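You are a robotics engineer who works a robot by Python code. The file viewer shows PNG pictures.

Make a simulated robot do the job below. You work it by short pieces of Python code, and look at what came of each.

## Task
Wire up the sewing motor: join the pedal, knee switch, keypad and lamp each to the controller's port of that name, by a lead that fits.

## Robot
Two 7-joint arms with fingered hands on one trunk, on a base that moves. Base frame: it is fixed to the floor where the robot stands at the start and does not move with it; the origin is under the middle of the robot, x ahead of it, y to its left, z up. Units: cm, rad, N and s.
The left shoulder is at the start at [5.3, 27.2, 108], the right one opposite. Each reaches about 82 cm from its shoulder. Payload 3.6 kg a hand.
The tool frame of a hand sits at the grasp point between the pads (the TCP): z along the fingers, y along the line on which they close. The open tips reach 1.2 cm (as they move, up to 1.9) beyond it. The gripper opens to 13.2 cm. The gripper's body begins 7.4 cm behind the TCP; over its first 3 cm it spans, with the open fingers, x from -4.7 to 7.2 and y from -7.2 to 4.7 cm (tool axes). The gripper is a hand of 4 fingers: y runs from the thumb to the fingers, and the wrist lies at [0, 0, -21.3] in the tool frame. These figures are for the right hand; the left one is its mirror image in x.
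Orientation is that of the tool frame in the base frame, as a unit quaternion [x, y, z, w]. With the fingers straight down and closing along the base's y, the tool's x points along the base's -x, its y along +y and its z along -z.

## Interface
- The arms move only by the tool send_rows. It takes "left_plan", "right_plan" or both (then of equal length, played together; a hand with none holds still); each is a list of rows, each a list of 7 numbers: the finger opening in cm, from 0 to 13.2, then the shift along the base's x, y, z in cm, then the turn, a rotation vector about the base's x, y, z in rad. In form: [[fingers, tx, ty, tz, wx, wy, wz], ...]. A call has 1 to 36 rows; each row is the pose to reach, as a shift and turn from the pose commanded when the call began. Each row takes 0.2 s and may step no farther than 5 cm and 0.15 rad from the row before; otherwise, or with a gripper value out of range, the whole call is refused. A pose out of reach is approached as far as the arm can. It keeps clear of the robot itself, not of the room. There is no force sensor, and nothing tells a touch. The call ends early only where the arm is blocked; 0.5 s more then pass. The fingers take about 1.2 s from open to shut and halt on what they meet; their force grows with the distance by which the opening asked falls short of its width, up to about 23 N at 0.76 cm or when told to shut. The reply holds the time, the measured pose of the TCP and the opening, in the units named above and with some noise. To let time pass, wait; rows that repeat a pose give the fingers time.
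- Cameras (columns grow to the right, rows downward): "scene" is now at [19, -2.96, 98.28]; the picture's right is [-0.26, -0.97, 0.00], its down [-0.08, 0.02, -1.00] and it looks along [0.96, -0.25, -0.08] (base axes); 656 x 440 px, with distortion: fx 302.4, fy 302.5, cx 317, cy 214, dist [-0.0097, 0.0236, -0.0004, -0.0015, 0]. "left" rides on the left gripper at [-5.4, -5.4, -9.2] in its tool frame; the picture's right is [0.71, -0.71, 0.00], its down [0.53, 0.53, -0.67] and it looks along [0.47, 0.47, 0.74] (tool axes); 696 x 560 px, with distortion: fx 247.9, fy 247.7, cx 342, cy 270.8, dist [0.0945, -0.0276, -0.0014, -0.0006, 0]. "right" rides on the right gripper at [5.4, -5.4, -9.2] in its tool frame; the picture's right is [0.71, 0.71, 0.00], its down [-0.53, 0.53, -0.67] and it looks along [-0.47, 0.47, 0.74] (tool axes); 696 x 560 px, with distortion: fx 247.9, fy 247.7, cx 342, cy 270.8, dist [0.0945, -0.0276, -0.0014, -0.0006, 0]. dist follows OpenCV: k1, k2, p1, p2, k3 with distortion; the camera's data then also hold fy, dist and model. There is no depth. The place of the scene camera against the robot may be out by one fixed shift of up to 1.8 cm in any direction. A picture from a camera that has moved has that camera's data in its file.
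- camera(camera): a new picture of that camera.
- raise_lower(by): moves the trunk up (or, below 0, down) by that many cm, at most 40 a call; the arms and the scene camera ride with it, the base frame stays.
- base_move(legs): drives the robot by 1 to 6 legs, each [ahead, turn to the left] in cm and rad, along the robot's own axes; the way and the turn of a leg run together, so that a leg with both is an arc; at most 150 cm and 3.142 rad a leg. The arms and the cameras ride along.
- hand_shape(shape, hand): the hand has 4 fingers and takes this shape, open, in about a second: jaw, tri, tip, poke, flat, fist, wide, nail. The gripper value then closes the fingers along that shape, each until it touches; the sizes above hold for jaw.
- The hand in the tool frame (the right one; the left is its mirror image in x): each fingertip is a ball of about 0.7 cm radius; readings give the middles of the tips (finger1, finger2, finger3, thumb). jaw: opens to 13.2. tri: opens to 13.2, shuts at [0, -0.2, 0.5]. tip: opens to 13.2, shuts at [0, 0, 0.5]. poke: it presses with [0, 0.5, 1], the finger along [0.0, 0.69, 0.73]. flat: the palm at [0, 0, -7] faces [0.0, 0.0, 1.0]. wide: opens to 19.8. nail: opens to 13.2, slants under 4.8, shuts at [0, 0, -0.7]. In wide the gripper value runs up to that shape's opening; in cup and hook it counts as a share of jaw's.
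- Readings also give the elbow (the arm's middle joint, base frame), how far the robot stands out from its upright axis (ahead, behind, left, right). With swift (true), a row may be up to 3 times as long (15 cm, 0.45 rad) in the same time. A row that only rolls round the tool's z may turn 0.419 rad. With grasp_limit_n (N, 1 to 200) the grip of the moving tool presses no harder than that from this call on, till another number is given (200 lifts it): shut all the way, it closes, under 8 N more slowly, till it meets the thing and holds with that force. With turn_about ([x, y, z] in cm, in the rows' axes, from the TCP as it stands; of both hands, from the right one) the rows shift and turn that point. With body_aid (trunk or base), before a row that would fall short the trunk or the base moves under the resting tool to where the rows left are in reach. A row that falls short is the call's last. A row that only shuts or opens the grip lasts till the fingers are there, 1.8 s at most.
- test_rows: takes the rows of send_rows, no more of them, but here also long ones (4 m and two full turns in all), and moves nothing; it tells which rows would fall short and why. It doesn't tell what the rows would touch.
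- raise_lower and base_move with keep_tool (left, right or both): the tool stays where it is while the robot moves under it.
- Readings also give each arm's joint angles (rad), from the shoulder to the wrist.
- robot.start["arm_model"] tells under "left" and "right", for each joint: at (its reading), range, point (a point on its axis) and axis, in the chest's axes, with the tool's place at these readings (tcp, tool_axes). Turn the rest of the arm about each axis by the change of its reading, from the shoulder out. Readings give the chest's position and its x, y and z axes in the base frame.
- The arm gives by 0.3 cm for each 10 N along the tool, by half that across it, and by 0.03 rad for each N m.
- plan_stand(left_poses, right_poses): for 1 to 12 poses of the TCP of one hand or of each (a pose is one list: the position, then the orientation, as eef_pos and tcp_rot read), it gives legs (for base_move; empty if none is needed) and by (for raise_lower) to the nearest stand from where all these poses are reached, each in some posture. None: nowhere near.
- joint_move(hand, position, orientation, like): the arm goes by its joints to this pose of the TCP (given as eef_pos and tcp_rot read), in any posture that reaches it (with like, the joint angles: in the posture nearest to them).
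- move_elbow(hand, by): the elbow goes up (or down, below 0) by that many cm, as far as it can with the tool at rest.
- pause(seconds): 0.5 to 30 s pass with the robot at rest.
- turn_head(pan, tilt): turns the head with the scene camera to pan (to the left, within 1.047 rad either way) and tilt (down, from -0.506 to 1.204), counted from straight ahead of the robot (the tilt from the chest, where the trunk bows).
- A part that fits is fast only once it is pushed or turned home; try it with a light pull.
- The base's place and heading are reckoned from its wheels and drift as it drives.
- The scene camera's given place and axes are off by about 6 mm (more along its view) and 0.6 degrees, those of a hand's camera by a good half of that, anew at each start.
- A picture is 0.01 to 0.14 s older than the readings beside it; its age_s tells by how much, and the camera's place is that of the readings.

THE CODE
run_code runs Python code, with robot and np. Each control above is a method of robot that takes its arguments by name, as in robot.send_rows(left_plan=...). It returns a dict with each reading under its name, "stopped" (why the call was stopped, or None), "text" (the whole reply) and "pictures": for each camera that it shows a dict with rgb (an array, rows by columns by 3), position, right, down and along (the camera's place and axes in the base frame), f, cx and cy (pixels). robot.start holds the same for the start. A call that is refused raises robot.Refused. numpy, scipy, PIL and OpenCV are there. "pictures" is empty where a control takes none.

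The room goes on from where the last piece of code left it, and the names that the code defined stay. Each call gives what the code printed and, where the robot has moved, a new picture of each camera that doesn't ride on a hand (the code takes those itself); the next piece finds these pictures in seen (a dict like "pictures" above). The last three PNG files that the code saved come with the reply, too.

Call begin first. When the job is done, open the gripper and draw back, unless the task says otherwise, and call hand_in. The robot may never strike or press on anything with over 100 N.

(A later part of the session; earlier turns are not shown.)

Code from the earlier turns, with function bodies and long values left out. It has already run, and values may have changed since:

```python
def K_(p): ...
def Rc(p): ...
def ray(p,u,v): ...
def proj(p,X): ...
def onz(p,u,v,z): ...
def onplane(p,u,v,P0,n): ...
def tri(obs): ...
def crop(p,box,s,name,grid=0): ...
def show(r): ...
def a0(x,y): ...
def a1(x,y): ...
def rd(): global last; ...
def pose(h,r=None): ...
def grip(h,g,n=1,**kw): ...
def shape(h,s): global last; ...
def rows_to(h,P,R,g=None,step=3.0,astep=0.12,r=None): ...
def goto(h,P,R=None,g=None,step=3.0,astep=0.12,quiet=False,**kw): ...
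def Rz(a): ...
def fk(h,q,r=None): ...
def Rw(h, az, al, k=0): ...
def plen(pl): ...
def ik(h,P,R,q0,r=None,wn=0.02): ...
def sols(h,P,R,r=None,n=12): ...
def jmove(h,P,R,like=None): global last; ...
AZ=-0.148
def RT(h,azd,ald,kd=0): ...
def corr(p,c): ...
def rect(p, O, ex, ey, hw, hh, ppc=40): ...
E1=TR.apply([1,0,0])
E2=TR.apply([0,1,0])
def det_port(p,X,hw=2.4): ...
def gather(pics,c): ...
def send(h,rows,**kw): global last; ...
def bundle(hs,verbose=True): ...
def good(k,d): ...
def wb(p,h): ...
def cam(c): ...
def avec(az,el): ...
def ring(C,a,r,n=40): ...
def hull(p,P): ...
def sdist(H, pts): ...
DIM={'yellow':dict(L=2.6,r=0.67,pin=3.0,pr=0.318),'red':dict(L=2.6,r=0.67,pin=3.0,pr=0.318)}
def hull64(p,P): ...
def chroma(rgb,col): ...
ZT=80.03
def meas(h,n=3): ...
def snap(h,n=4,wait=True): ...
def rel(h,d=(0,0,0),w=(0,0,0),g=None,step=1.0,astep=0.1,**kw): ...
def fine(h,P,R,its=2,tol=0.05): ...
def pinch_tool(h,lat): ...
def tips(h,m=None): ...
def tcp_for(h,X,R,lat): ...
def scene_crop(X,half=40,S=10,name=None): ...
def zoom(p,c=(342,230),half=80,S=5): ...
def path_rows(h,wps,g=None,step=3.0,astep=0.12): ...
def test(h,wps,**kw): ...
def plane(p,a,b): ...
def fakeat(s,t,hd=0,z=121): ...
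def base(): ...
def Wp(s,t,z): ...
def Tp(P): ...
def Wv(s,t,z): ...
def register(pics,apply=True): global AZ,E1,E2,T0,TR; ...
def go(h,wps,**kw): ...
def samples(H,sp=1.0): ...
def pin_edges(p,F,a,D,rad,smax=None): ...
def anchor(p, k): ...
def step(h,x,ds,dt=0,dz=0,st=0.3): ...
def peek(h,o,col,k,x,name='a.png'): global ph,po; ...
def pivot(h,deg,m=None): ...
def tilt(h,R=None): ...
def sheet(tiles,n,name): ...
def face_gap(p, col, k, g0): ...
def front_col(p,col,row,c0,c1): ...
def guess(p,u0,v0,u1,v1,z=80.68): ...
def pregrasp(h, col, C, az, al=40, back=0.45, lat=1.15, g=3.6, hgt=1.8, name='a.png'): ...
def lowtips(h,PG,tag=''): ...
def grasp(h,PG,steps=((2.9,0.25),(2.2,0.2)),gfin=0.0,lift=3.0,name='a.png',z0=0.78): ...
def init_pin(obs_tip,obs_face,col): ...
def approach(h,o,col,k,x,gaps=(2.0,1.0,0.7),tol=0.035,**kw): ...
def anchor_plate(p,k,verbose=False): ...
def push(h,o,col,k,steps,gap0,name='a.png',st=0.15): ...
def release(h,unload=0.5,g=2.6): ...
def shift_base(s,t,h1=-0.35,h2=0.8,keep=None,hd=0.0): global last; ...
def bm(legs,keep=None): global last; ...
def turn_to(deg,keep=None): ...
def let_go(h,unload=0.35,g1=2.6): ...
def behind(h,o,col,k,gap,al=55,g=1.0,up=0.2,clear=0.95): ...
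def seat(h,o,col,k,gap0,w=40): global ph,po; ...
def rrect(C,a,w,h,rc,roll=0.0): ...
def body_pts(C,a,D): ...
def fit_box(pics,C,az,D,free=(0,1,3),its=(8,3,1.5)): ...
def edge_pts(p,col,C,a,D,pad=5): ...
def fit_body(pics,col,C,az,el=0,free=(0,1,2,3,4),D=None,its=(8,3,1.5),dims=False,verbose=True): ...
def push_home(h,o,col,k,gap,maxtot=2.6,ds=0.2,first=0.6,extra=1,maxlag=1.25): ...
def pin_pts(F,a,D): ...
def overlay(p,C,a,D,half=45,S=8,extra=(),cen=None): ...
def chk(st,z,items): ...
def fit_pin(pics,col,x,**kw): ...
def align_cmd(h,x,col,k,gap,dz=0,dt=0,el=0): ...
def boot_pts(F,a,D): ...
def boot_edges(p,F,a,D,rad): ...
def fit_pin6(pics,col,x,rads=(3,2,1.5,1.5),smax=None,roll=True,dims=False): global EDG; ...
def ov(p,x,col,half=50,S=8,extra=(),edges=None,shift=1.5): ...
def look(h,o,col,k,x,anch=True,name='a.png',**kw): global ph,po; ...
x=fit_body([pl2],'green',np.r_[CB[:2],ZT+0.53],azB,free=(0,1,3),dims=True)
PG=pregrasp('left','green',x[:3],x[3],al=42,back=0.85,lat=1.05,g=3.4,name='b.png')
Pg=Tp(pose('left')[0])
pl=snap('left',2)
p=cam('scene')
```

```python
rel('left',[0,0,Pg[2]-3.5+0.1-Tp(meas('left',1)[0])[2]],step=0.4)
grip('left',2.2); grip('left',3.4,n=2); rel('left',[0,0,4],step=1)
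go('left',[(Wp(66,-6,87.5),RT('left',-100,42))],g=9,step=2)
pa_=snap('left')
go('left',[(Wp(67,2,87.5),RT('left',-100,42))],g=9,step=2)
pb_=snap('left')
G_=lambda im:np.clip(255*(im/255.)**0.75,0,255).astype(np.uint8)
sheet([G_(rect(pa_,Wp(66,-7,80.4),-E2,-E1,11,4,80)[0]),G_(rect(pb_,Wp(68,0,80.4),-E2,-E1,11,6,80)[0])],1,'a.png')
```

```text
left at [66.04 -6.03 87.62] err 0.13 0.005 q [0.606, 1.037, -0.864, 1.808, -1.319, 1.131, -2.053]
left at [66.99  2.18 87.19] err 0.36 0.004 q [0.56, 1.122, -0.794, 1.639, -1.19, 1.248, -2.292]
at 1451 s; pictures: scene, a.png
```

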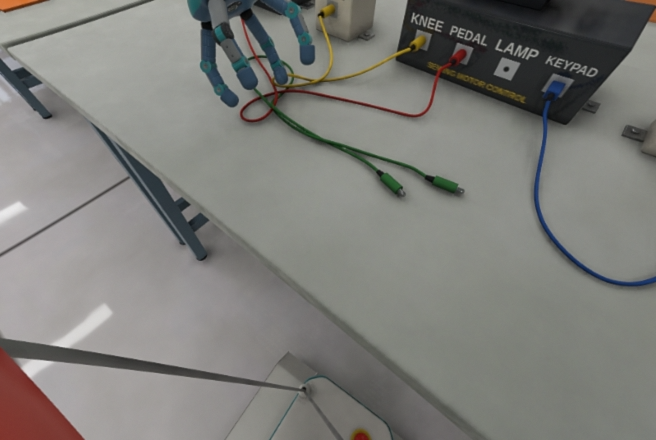

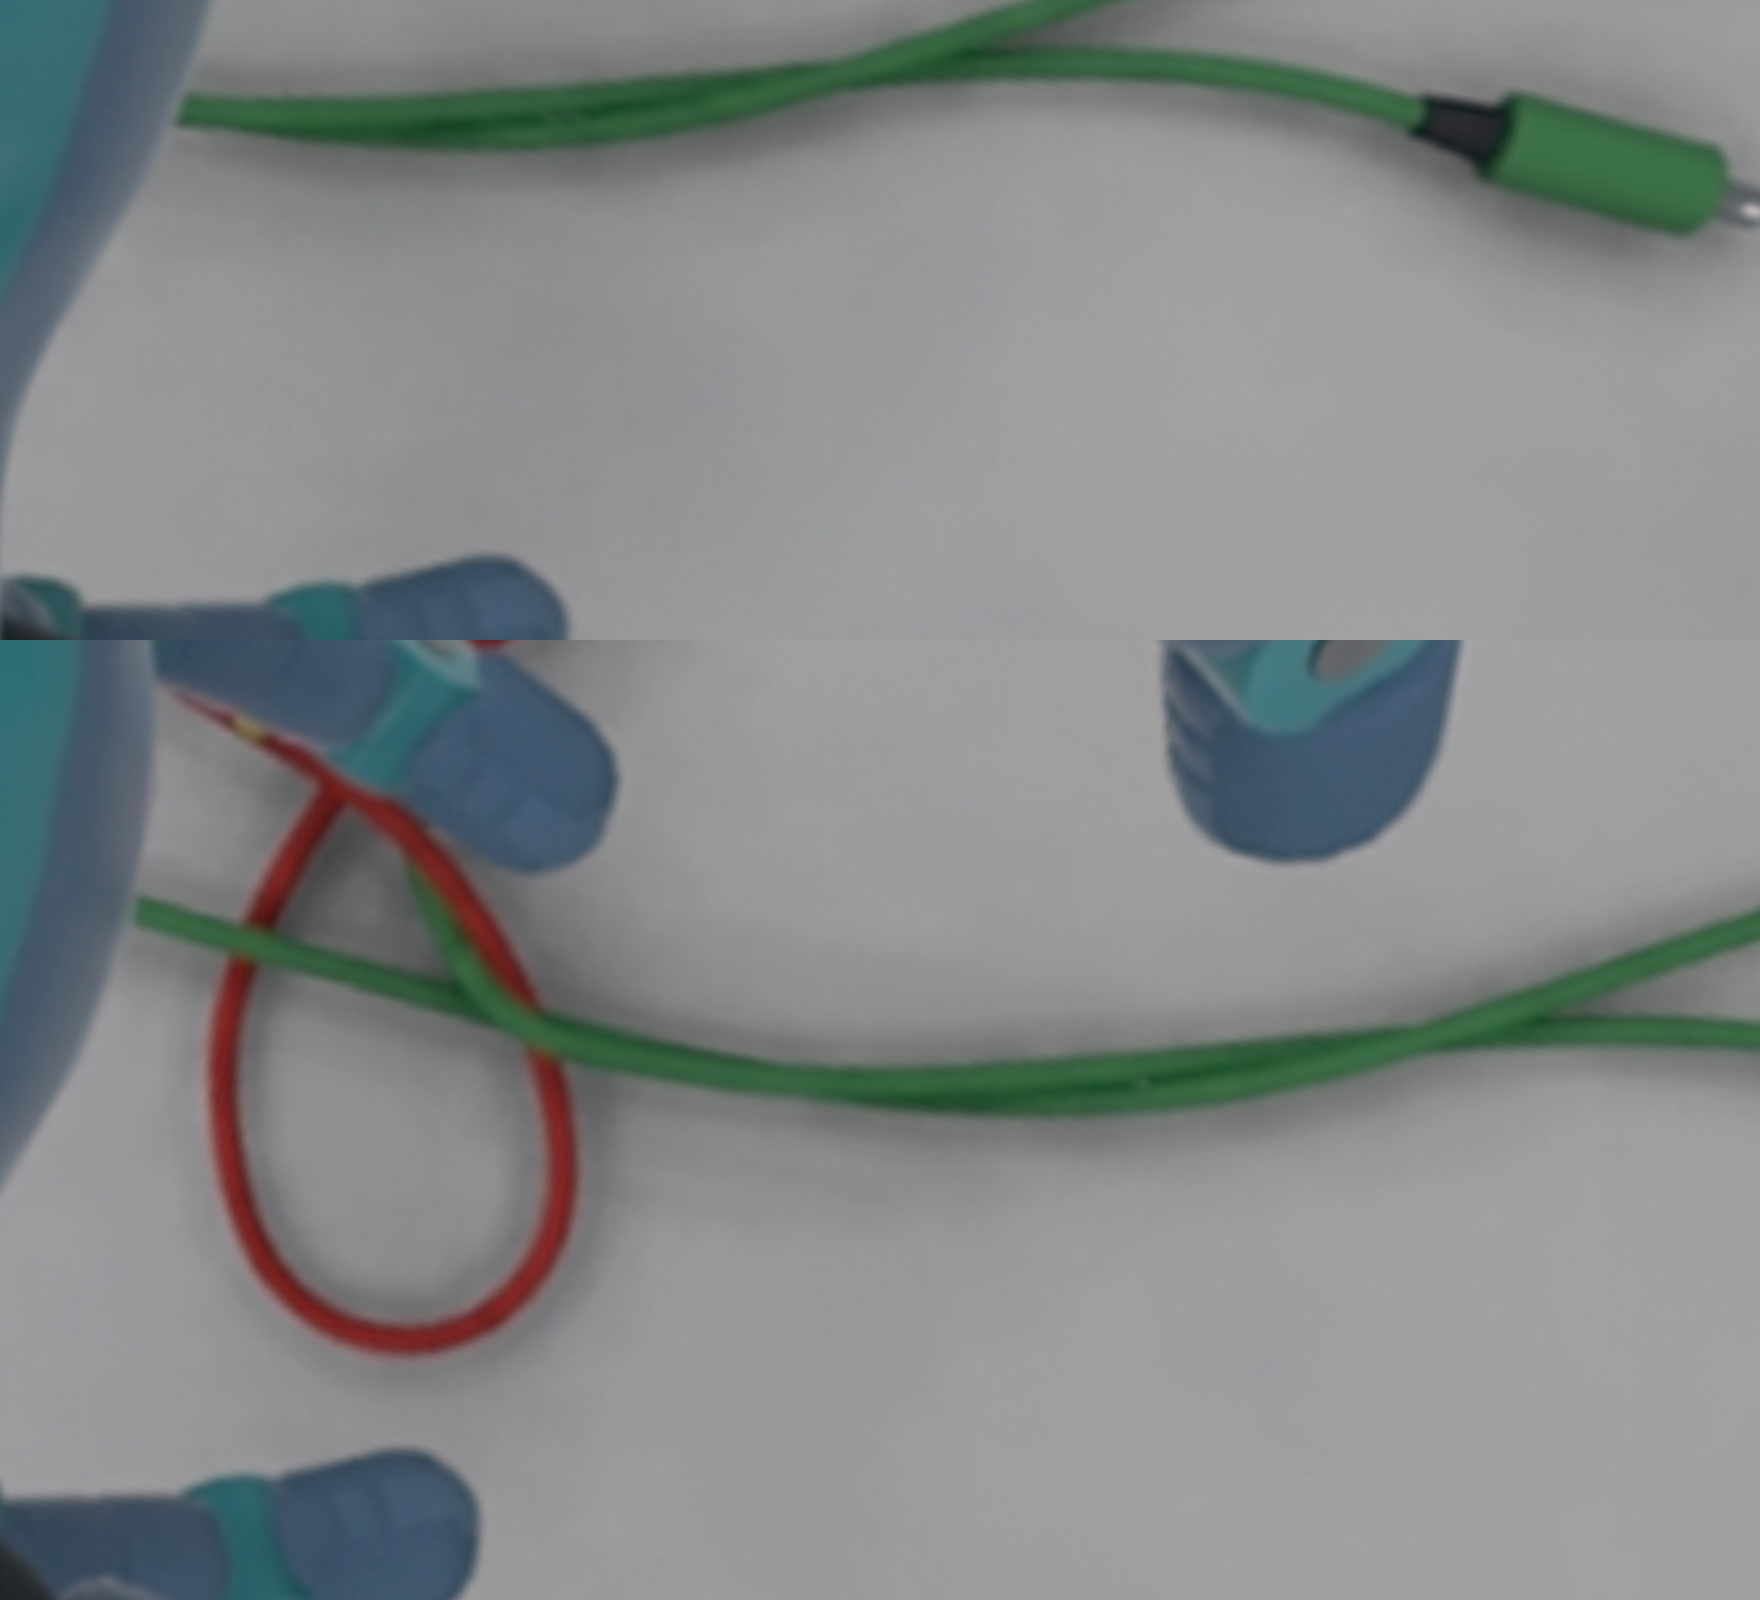

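```python
C=Wp(71.5,-20.6,80.58); az=AZ+np.radians(-82)
Rk=Rw('left',az,np.radians(42)); Pk=tcp_for('left',C+[0,0,0.2],Rk,1.05)
go('left',[(Pk+[0,0,6],Rk),(Pk+[0,0,3.5],Rk)],g=3.4,step=2)
pl2=snap('left'); x=fit_body([pl2],'green',C,az,free=(0,1,3),its=(14,6,3,1.5))
PG=pregrasp('left','green',x[:3],x[3],al=42,back=0.85,lat=1.05,g=3.4,name='b.png')
```

```text
left at [ 71.33 -21.15  85.44] err 0.27 0.004 q [0.745, 0.684, -1.028, 1.765, -1.796, 0.901, -1.365]
fit [71.496, -20.661, 80.58] az -80.58 el 0.0 L,r [2.6, 0.55] rms 0.25 [198]
left at [ 71.63 -20.69  84.25] err 0.15 0.007 q [0.719, 0.682, -1.031, 1.742, -1.808, 0.866, -1.379]
fine left residual [ 0.14 -0.09 -0.  ] [-0.001, -0.001, 0.002]
fit [71.648, -20.63, 80.58] az -80.68 el 0.0 L,r [2.6, 0.55] rms 0.27 [225]
fine left residual [-0.02  0.06  0.1 ] [-0.001, -0.001, -0.0]
fit [71.564, -20.612, 80.58] az -80.62 el 0.0 L,r [2.6, 0.55] rms 0.28 [227]
low tips: along -0.84 lateral 0.05 z [1.99 2.01] q [0.719, 0.674, -1.038, 1.721, -1.808, 0.866, -1.389]
at 1465 s; pictures: scene, b.png
```

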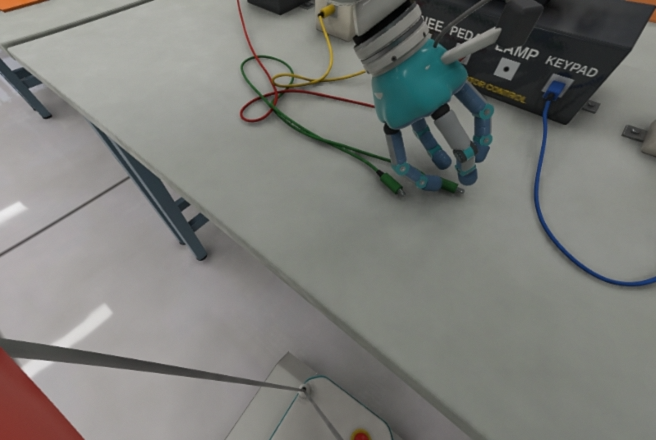

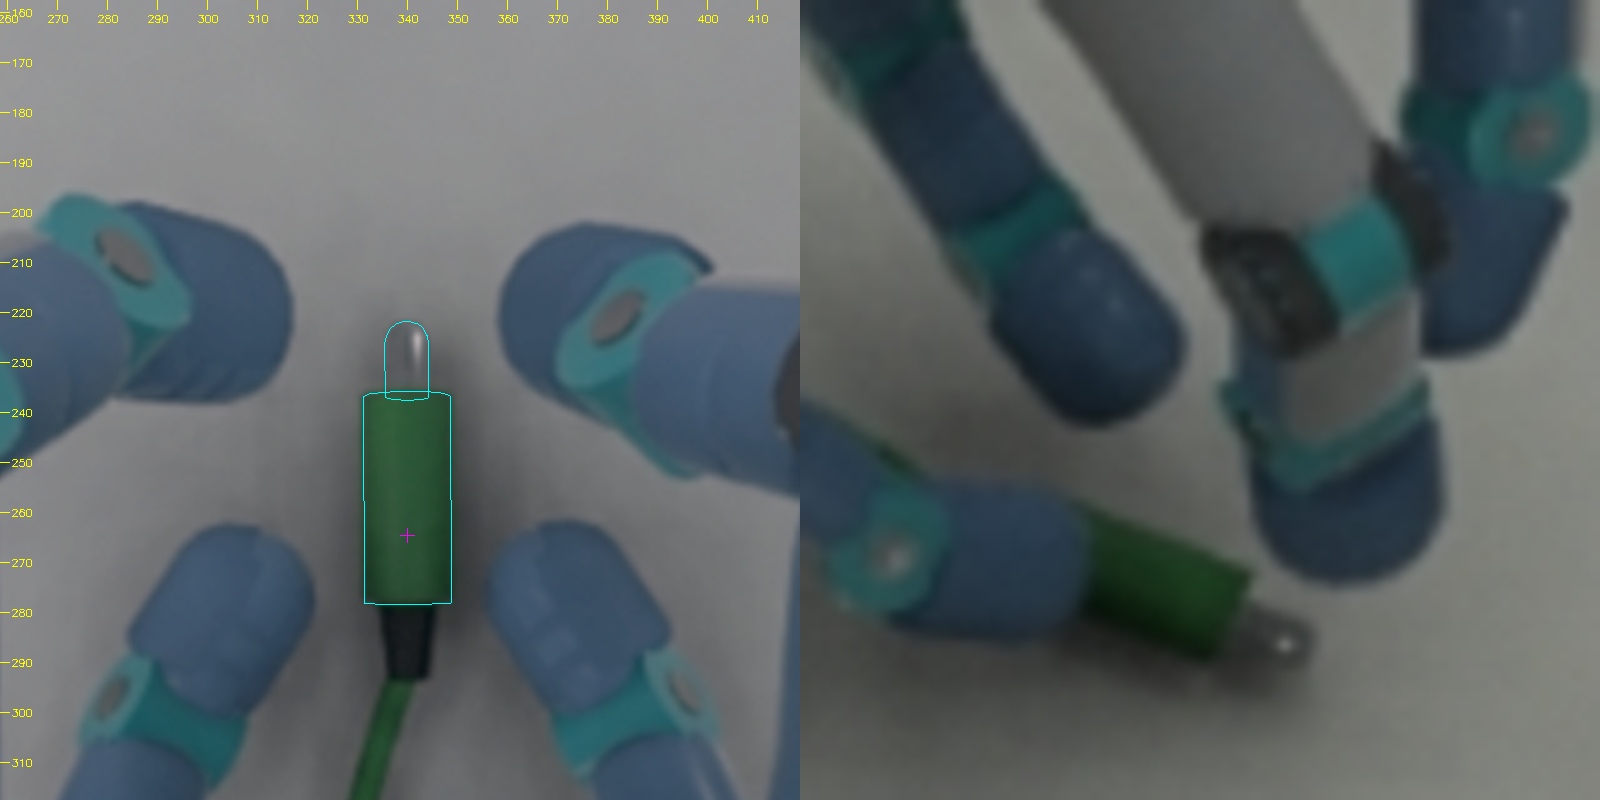

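```python
grasp('left',PG,steps=((2.7,0.22),(2.1,0.17),(1.3,0.05)),gfin=0.6,z0=0.8,lift=3.5,name='b.png')
go('left',[(Wp(66,-19.5,88),RT('left',-95,42)),(Wp(57,-16.5,88),RT('left',-115,42)),(Wp(53.5,-11,91),RT('left',-115,42))],step=0.8)
p=cam('scene'); sheet([zoom(p,(300,130),110,5)],1,'a.png')
```

```text
down low tips: along -1.09 lateral 0.04 z [0.98 1.  ] half span 1.65 gap 3.46 [-2.4  -0.04  0.52  0.08  2.37  0.46  2.35 -0.03  0.52  0.07 -2.34  0.49]
2.7 low tips: along -0.83 lateral 0.03 z [0.71 0.79] half span 1.43 gap 2.57 [-1.96  0.03  0.54  0.06  2.08  0.62  2.05  0.02  0.56 -0.08 -1.97  0.49]
2.1 low tips: along -0.73 lateral -0.09 z [0.76 0.83] half span 1.27 gap 2.0 [-1.71  0.11  0.53  0.01  1.78  0.6   1.81 -0.01  0.51  0.04 -1.68  0.51]
1.3 low tips: along -0.59 lateral 0.09 z [1. 1.] half span 0.94 gap 1.76 [-0.45  0.01 -0.1   0.01  1.35  0.37  1.32  0.01  0.39 -0.05 -0.76  0.03]
shut low tips: along -0.53 lateral 0.03 z [1.05 1.09] half span 0.86 gap 1.76 [-0.28  0.02 -0.12  0.02  1.16  0.42  1.28 -0.02  0.32 -0.05 -0.76  0.03]
lifted low tips: along -0.5 lateral 0.08 z [4.53 4.57] half span 0.86 gap 1.76 [-0.28  0.02 -0.12  0.02  1.16  0.42  1.28 -0.02  0.32 -0.05 -0.76  0.03]
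left at [ 53.53 -11.    91.09] err 0.1 0.005 q [0.604, 1.145, -0.965, 2.25, -1.396, 1.101, -1.916]
at 1495 s; pictures: scene, b.png, a.png
```

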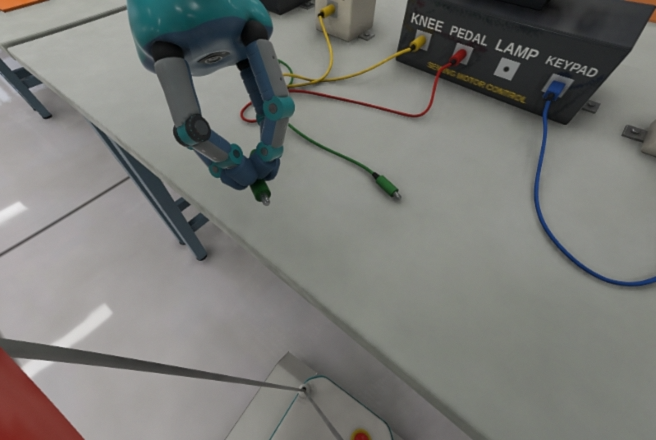

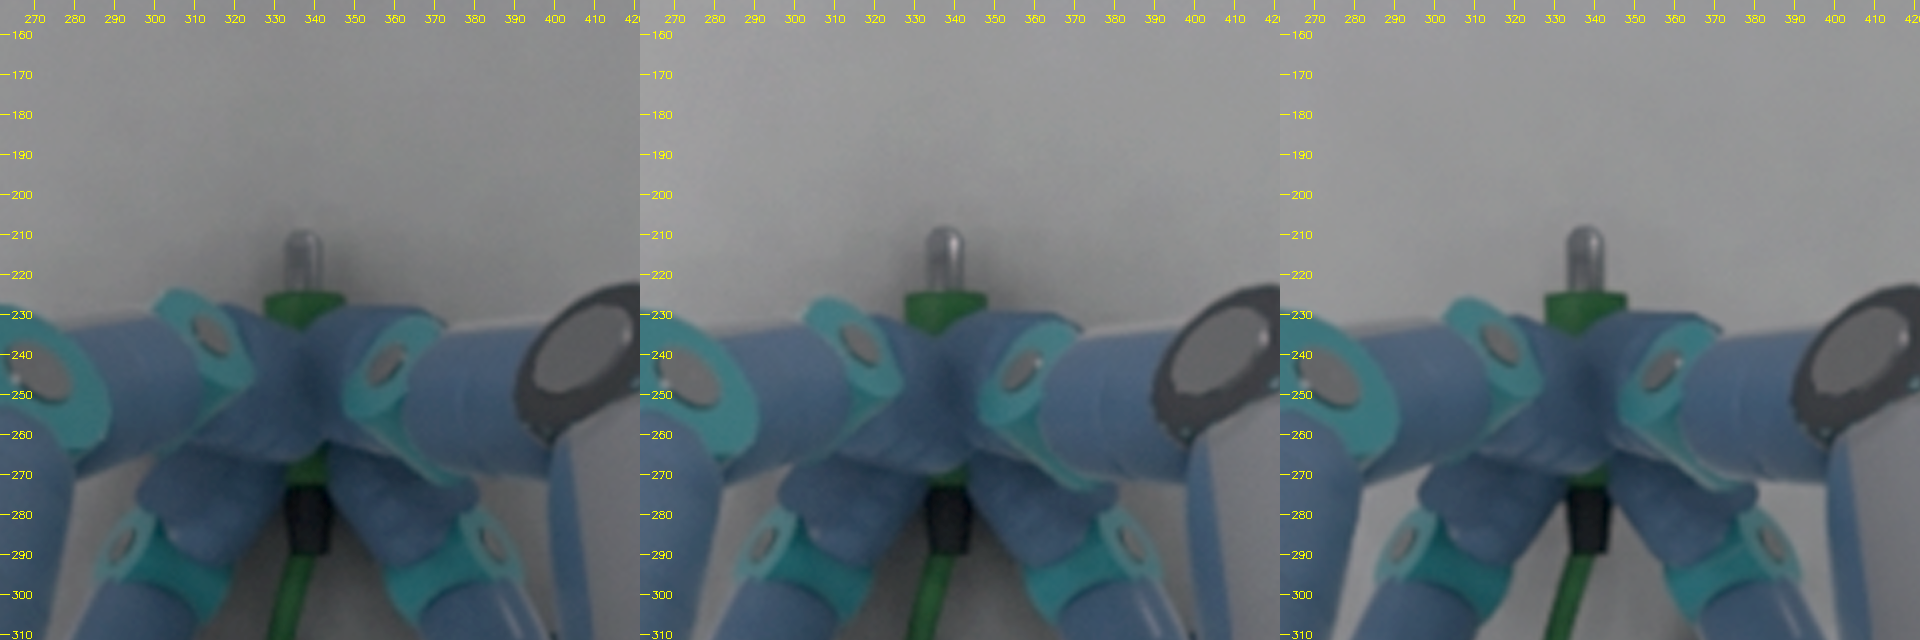

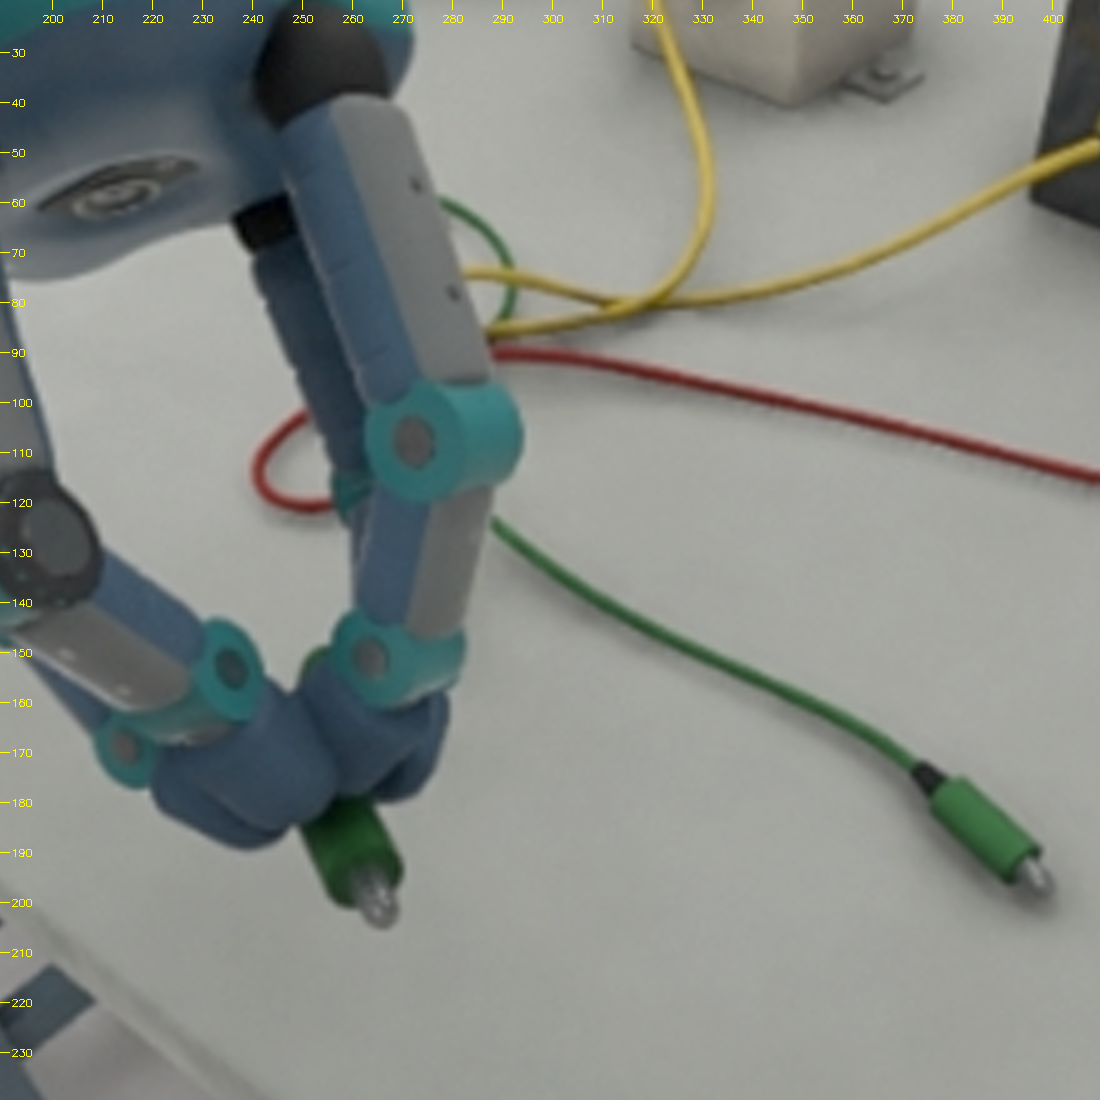

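```python
wps=[(Wp(55,-2,99),RT('left',-110,42)),(Wp(59,9,104),RT('left',-95,42))]
test('left',wps); go('left',wps,step=0.9)
last=robot.raise_lower(by=16,keep_tool='left'); print(last['stopped'],last['chest position'],last['left_joint angles'],Tp(last['right_eef_pos']))
last=robot.turn_head(pan=0.75,tilt=0.85)
p=cam('scene'); sheet([zoom(p,proj(p,Wp(68,3,82)),80,6)],1,'a.png')
test('right',[(Wp(70,-25,103),RT('right',65,50)),(Wp(68,-14,94),RT('right',80,65))])
```

```text
10 rows: every row is in reach
left fingertips at the last pose, as now bent (base frame): [[60.4, -1.1, 104.3], [61.1, -0.9, 103.1], [59.4, -0.3, 103.1], [59.6, -1.3, 104.2]]
left at [ 58.88   9.02 104.17] err 0.21 0.004 q [0.445, 1.78, -0.62, 1.984, -0.675, 1.22, -2.37]
None [25.82, -34.15, 136.56] [0.356, 1.468, -0.826, 1.815, -0.955, 1.073, -2.491] [ 77.97 -38.09 114.75]
12 rows: every row is in reach
right fingertips at the last pose, as now bent (base frame): [[67.0, -24.8, 95.5], [66.5, -26.1, 92.2], [63.2, -24.9, 92.2], [63.7, -23.5, 95.4]]
at 1508 s; pictures: scene, a.png
```

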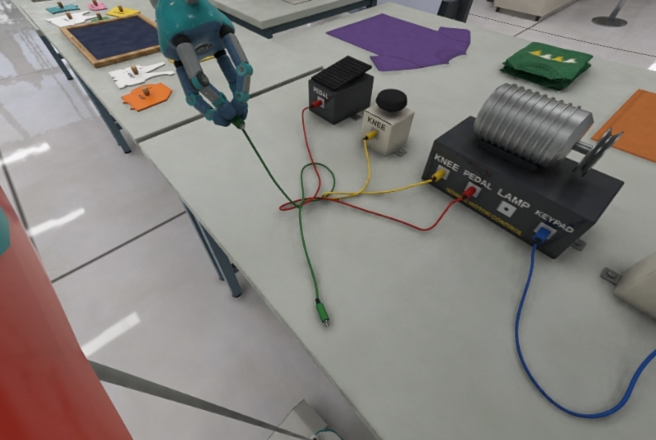

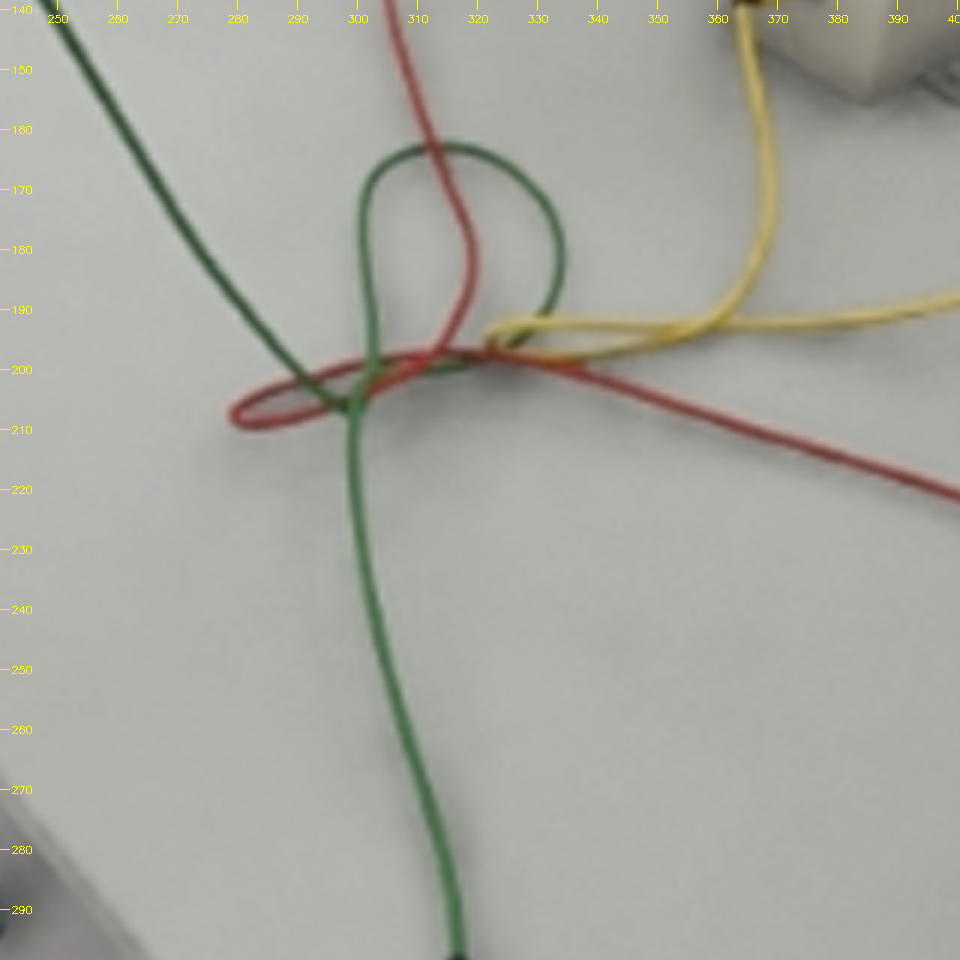

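```python
go('right',[(Wp(70,-25,103),RT('right',65,50)),(Wp(66,-8,91),RT('right',80,62))],g=9,step=2.5)
pr=snap('right'); c=proj(pr,Wp(66,3,83)); print(c)
sheet([zoom(pr,c,100,6)],1,'a.png'); sheet([pr['rgb']],1,'b.png')
```

```text
right at [65.76 -8.07 91.21] err 0.33 0.008 q [0.702, 0.056, -1.401, 1.129, -2.464, 0.141, -0.737]
[324.66 180.19]
at 1516 s; pictures: scene, a.png, b.png
```

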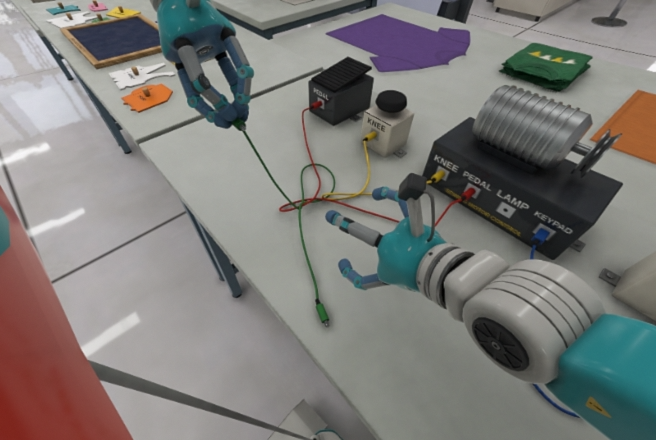

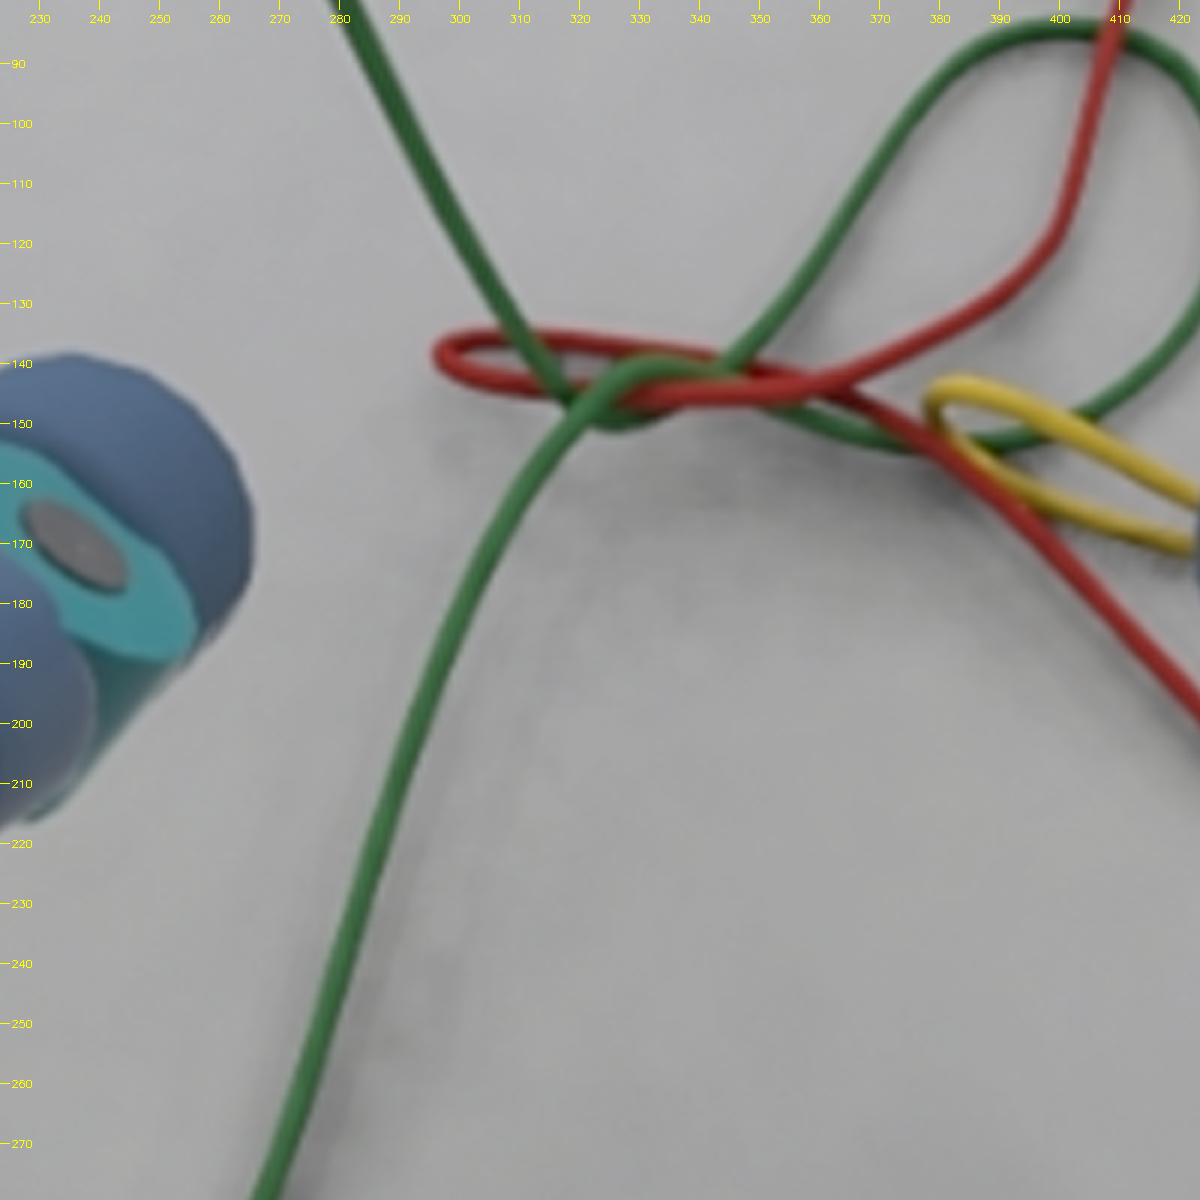

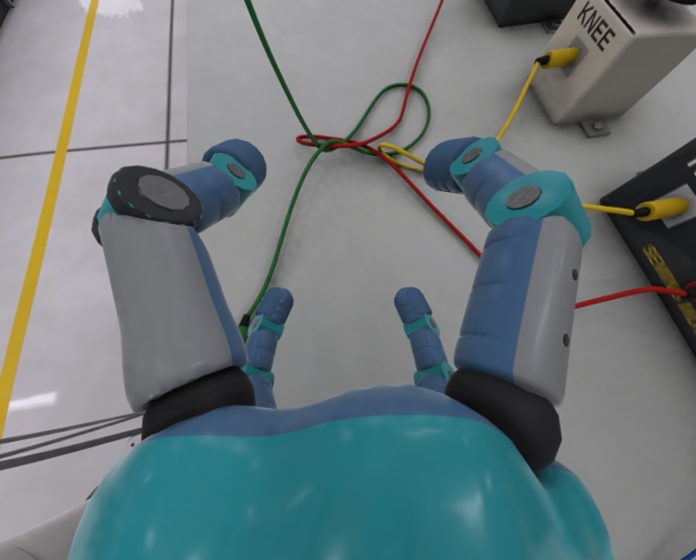

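```python
go('right',[(Wp(68,-25,103),RT('right',65,50)),(Wp(76,-40,110),RT('right',40,45))],g=3.4,step=3)
wps=[(Wp(56,-2,99),RT('left',-95,42)),(Wp(58,-13,92),RT('left',-70,42))]
test('left',wps); go('left',wps,step=0.9)
last=robot.raise_lower(by=-14,keep_tool='left'); print(last['stopped'],last['chest position'],last['left_joint angles'],Tp(last['right_eef_pos']))
wps=[(Wp(65,-16,88),RT('left',-30,42)),(Wp(70,-15,84),RT('left',10,42))]
test('left',wps)
last=robot.turn_head(pan=0.6,tilt=0.9)
```

```text
right at [ 76.19 -39.76 109.86] err 0.33 0.005 q [0.449, 0.74, -0.665, 2.244, -2.587, 1.251, -0.264]
10 rows: every row is in reach
left fingertips at the last pose, as now bent (base frame): [[55.5, -22.5, 92.3], [56.1, -22.0, 91.1], [54.3, -22.3, 91.1], [54.9, -23.1, 92.2]]
left at [ 58.15 -13.07  92.03] err 0.17 0.007 q [0.237, 0.913, -1.033, 2.033, -2.215, 0.644, -1.19]
None [26.15, -34.19, 122.83] [0.358, 1.077, -0.848, 2.424, -2.126, 0.899, -0.909] [ 76.23 -40.04  95.86]
12 rows: left hand would fall short: row 6, 7, 8, 9, 10, 11, 12 (row 6: joint 5 at its end (1 is at the shoulder); short by 1.0 cm and 0.087 rad; another posture of the arm reaches the last pose; with body_aid the robot looks for a place from which the rows are in reach)
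left fingertips at the last pose, as now bent (base frame): [[66.7, -26.4, 84.2], [66.4, -25.8, 83.0], [66.3, -27.6, 83.0], [67.2, -27.1, 84.1]]
at 1533 s; pictures: scene
```

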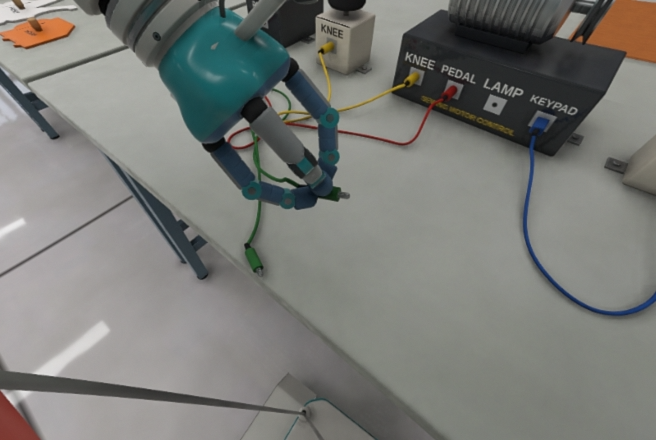

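```python
p=cam('scene'); CB,azB=guess(p,250,250,258,267,z=80.7); print(Tp(CB),np.degrees(azB-AZ),'edge',Tp(onz(p,262,290,80.03)))
print(Tp(last['left_elbow']))
last=robot.move_elbow(hand='left',by=14); print(last['left_joint angles'],Tp(last['left_elbow']))
test('left',wps)
p=cam('scene'); sheet([zoom(p,(280,190),110,5)],1,'a.png')
```

```text
[53.58 -8.14 80.7 ] -111.68898606455346 edge [ 51.85 -11.01  80.03]
[ 38.55  25.16 108.4 ]
[1.164, 1.239, -1.791, 2.445, -2.578, 0.442, -0.208] [ 48.8   25.13 122.23]
12 rows: left hand would fall short: row 6, 7, 8, 9, 10, 11, 12 (row 6: joint 5 at its end (1 is at the shoulder); short by 1.0 cm and 0.087 rad; another posture of the arm reaches the last pose; with body_aid the robot looks for a place from which the rows are in reach)
left fingertips at the last pose, as now bent (base frame): [[66.6, -26.3, 84.2], [66.2, -25.7, 83.0], [66.2, -27.5, 83.0], [67.0, -27.1, 84.1]]
at 1538 s; pictures: scene, a.png
```

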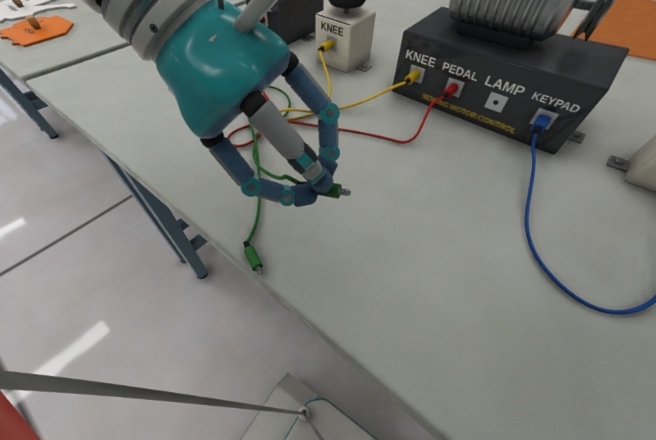

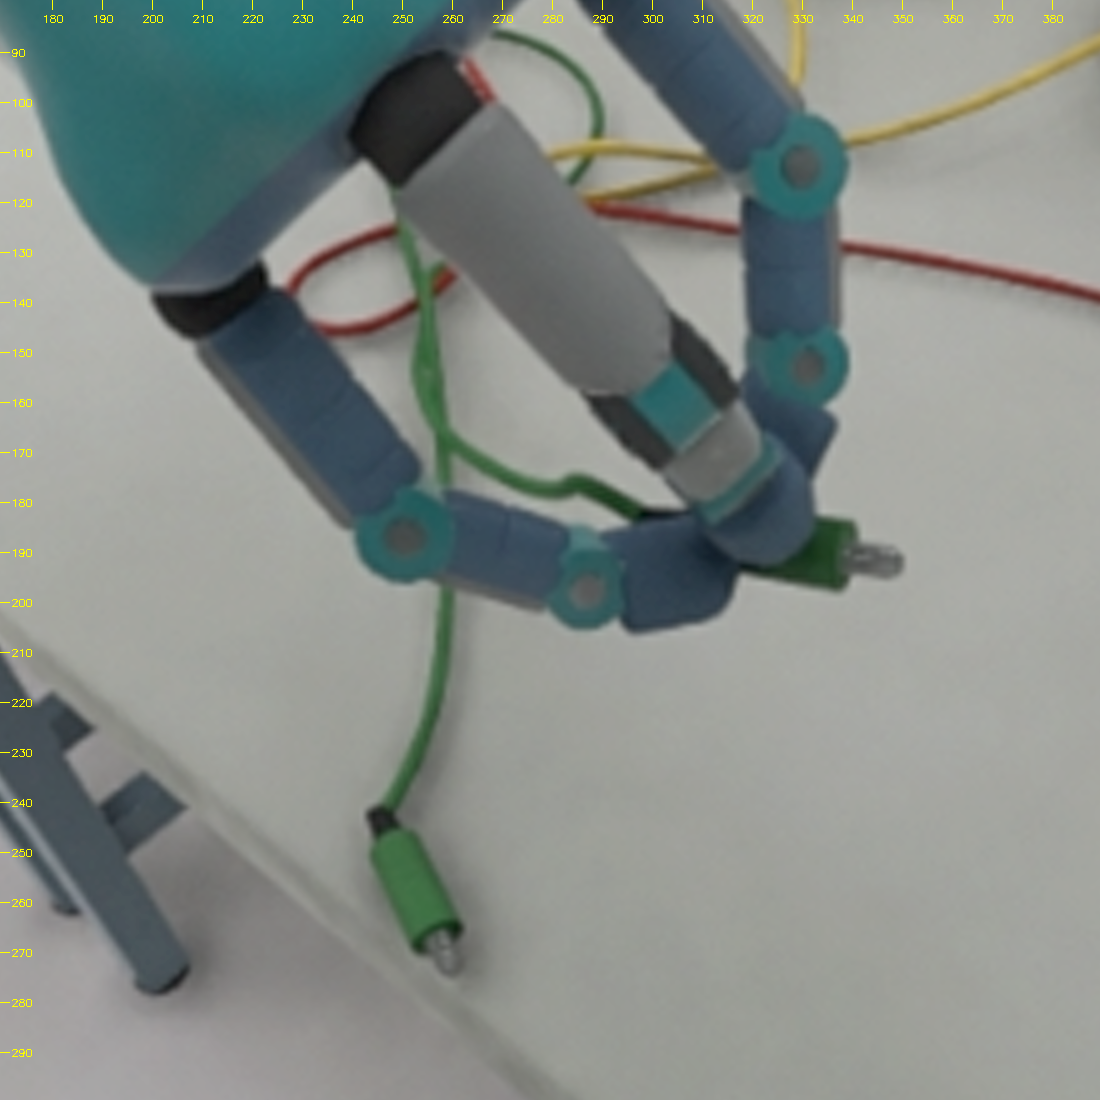

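```python
go('left',[(Wp(64,-15,89),RT('left',-70,42)),(Wp(73,-15,86),RT('left',-70,42))],step=0.6)
p=cam('scene'); sheet([zoom(p,(300,170),120,4)],1,'a.png')
```

```text
left at [ 72.9  -14.99  85.87] err 0.17 0.003 q [1.443, 0.831, -2.093, 1.794, -2.169, 0.002, -0.379]
at 1546 s; pictures: scene, a.png
```

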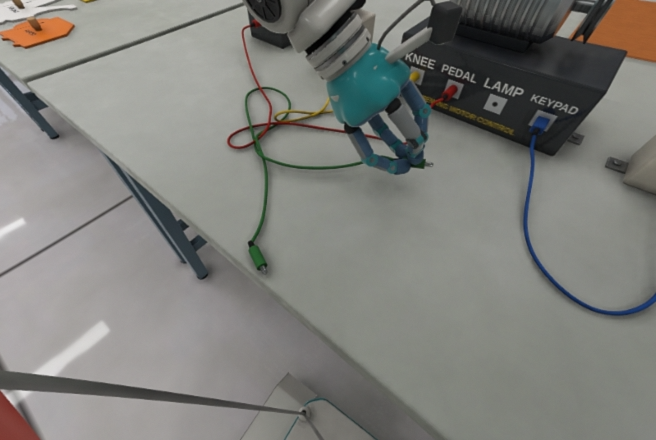

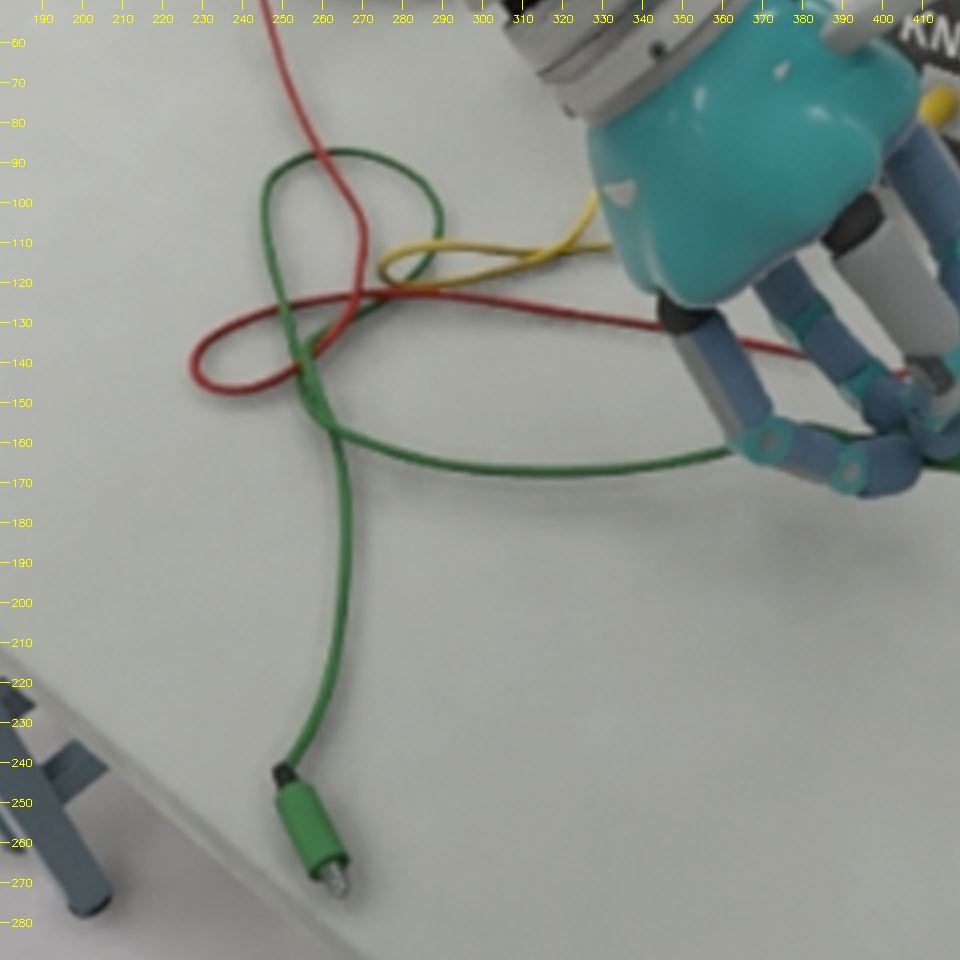

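```python
wps=[(Wp(74,-16,85.5),RT('left',-35,42)),(Wp(75,-16,84.5),RT('left',0,42))]
test('left',wps)
print([(np.round(q,2).tolist(),round(m,2),Tp(el).round(0).tolist()) for q,m,el in sols('left',*wps[-1],n=14)])
print([(np.round(q,2).tolist(),round(m,2),Tp(el).round(0).tolist()) for q,m,el in sols('right',Wp(75,-16,82),RT('right',-5,42),n=14)])
```

```text
12 rows: left hand would fall short: row 9, 10, 11, 12 (row 9: joint 5 at its end (1 is at the shoulder); short by 0.3 cm and 0.122 rad; another posture of the arm reaches the last pose; with body_aid the robot looks for a place from which the rows are in reach)
left fingertips at the last pose, as now bent (base frame): [[71.5, -28.3, 84.8], [71.2, -27.6, 83.6], [70.9, -29.3, 83.6], [71.8, -29.1, 84.8]]
[([1.19, 0.56, -1.77, 1.91, 0.3, -1.29, -2.0], np.float64(0.6), [60.0, 10.0, 114.0]), ([0.04, -0.13, -0.46, 1.88, -0.35, -1.26, 2.68], np.float64(0.27), [35.0, -6.0, 92.0]), ([1.33, 0.52, -1.92, 1.91, -2.8, 1.24, 1.29], np.float64(0.06), [62.0, 8.0, 117.0]), ([0.09, -0.04, -0.52, 1.88, 2.83, 1.3, -0.36], np.float64(0.03), [36.0, -4.0, 92.0])]
[([1.2, -0.19, -1.66, 1.05, 0.5, -1.41, -1.96], np.float64(0.21), [61.0, -41.0, 109.0]), ([0.56, -0.38, -0.86, 1.04, 2.63, 1.41, 0.52], np.float64(0.02), [49.0, -41.0, 99.0])]
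at 1548 s; pictures: scene
```

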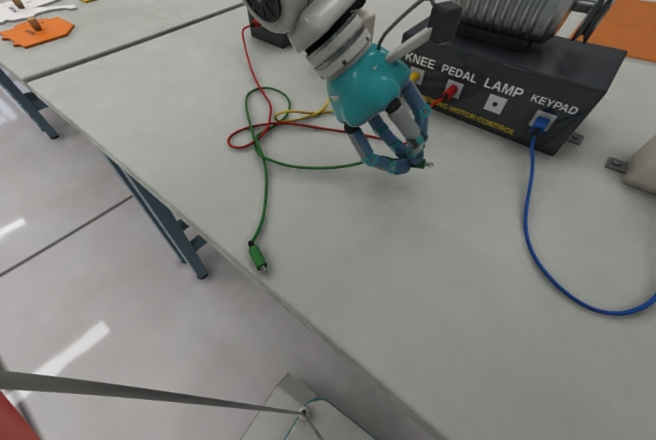

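```python
go('right',[(Wp(80,-36,97),RT('right',40,42))],step=2)
turn_to(21,keep='both'); print(last['left_joint angles'],last['right_joint angles'],Tp(last['right_elbow']))
wps=[(Wp(74,-16,85.5),RT('left',-35,42)),(Wp(75,-16,84.5),RT('left',-5,42))]
test('left',wps)
print([(np.round(q,2).tolist(),round(m,2),Tp(el).round(0).tolist()) for q,m,el in sols('right',Wp(75,-16,82),RT('right',-15,42),n=14)])
```

```text
right at [ 79.92 -35.75  96.97] err 0.27 0.004 q [0.637, 0.625, -0.71, 2.073, -2.538, 1.325, -0.26]
base [ 31.52 -31.5 ] 20.7 None [] L [ 72.54 -15.07  85.85] R [ 79.62 -35.94  97.02]
[1.693, 0.37, -2.384, 1.489, -2.211, -0.344, -0.093] [0.387, 0.838, -0.555, 2.339, -2.62, 1.401, -0.068] [ 63.21 -72.04 104.03]
11 rows: every row is in reach
left fingertips at the last pose, as now bent (base frame): [[71.5, -28.3, 84.8], [71.3, -27.6, 83.6], [70.8, -29.3, 83.6], [71.7, -29.1, 84.7]]
[([1.37, -0.06, -1.88, 1.15, 0.9, -1.48, -1.54], np.float64(0.34), [67.0, -36.0, 114.0]), ([1.42, -0.08, -1.94, 1.15, -2.16, 1.43, 1.64], np.float64(0.32), [67.0, -35.0, 115.0]), ([0.5, -0.32, -0.69, 1.14, 2.5, 1.61, 0.68], np.float64(0.08), [52.0, -40.0, 98.0])]
at 1555 s; pictures: scene
```

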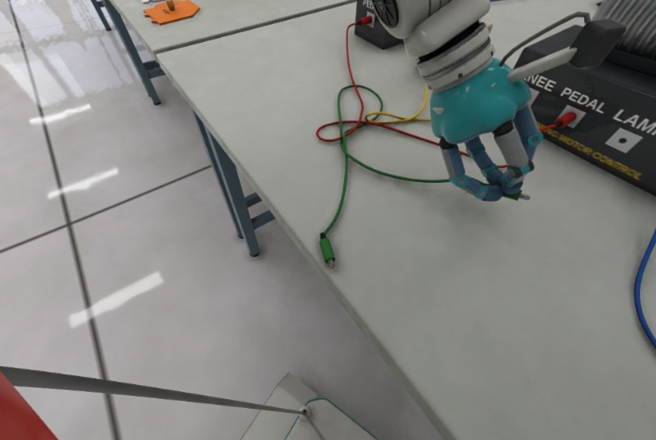

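```python
wps=[(Wp(73,-16,85.5),RT('left',-35,42)),(Wp(73.5,-16.5,84),RT('left',0,42))]
go('left',wps,step=0.5,astep=0.06)
m=meas('left'); T=tips('left',m); print(T)
rel('left',[0,0,ZT+1.05-T[1:3,2].mean()],step=0.4)
grip('left',2.0); grip('left',3.2,n=2); pl=snap('left',2); rel('left',[0,0,5],step=1)
pl2=snap('left',2)
sheet([zoom(pl,(342,260),90,5),zoom(pl2,(342,260),90,5)],2,'a.png')
```

```text
left at [ 73.52 -16.58  84.  ] err 0.08 0.008 q [1.103, 0.361, -1.618, 1.724, -2.864, 1.182, 0.806]
[[ 73.59 -16.36  84.22]
 [ 73.2  -15.77  83.13]
 [ 73.08 -17.52  83.11]
 [ 73.97 -17.07  84.37]]
at 1570 s; pictures: scene, a.png
```

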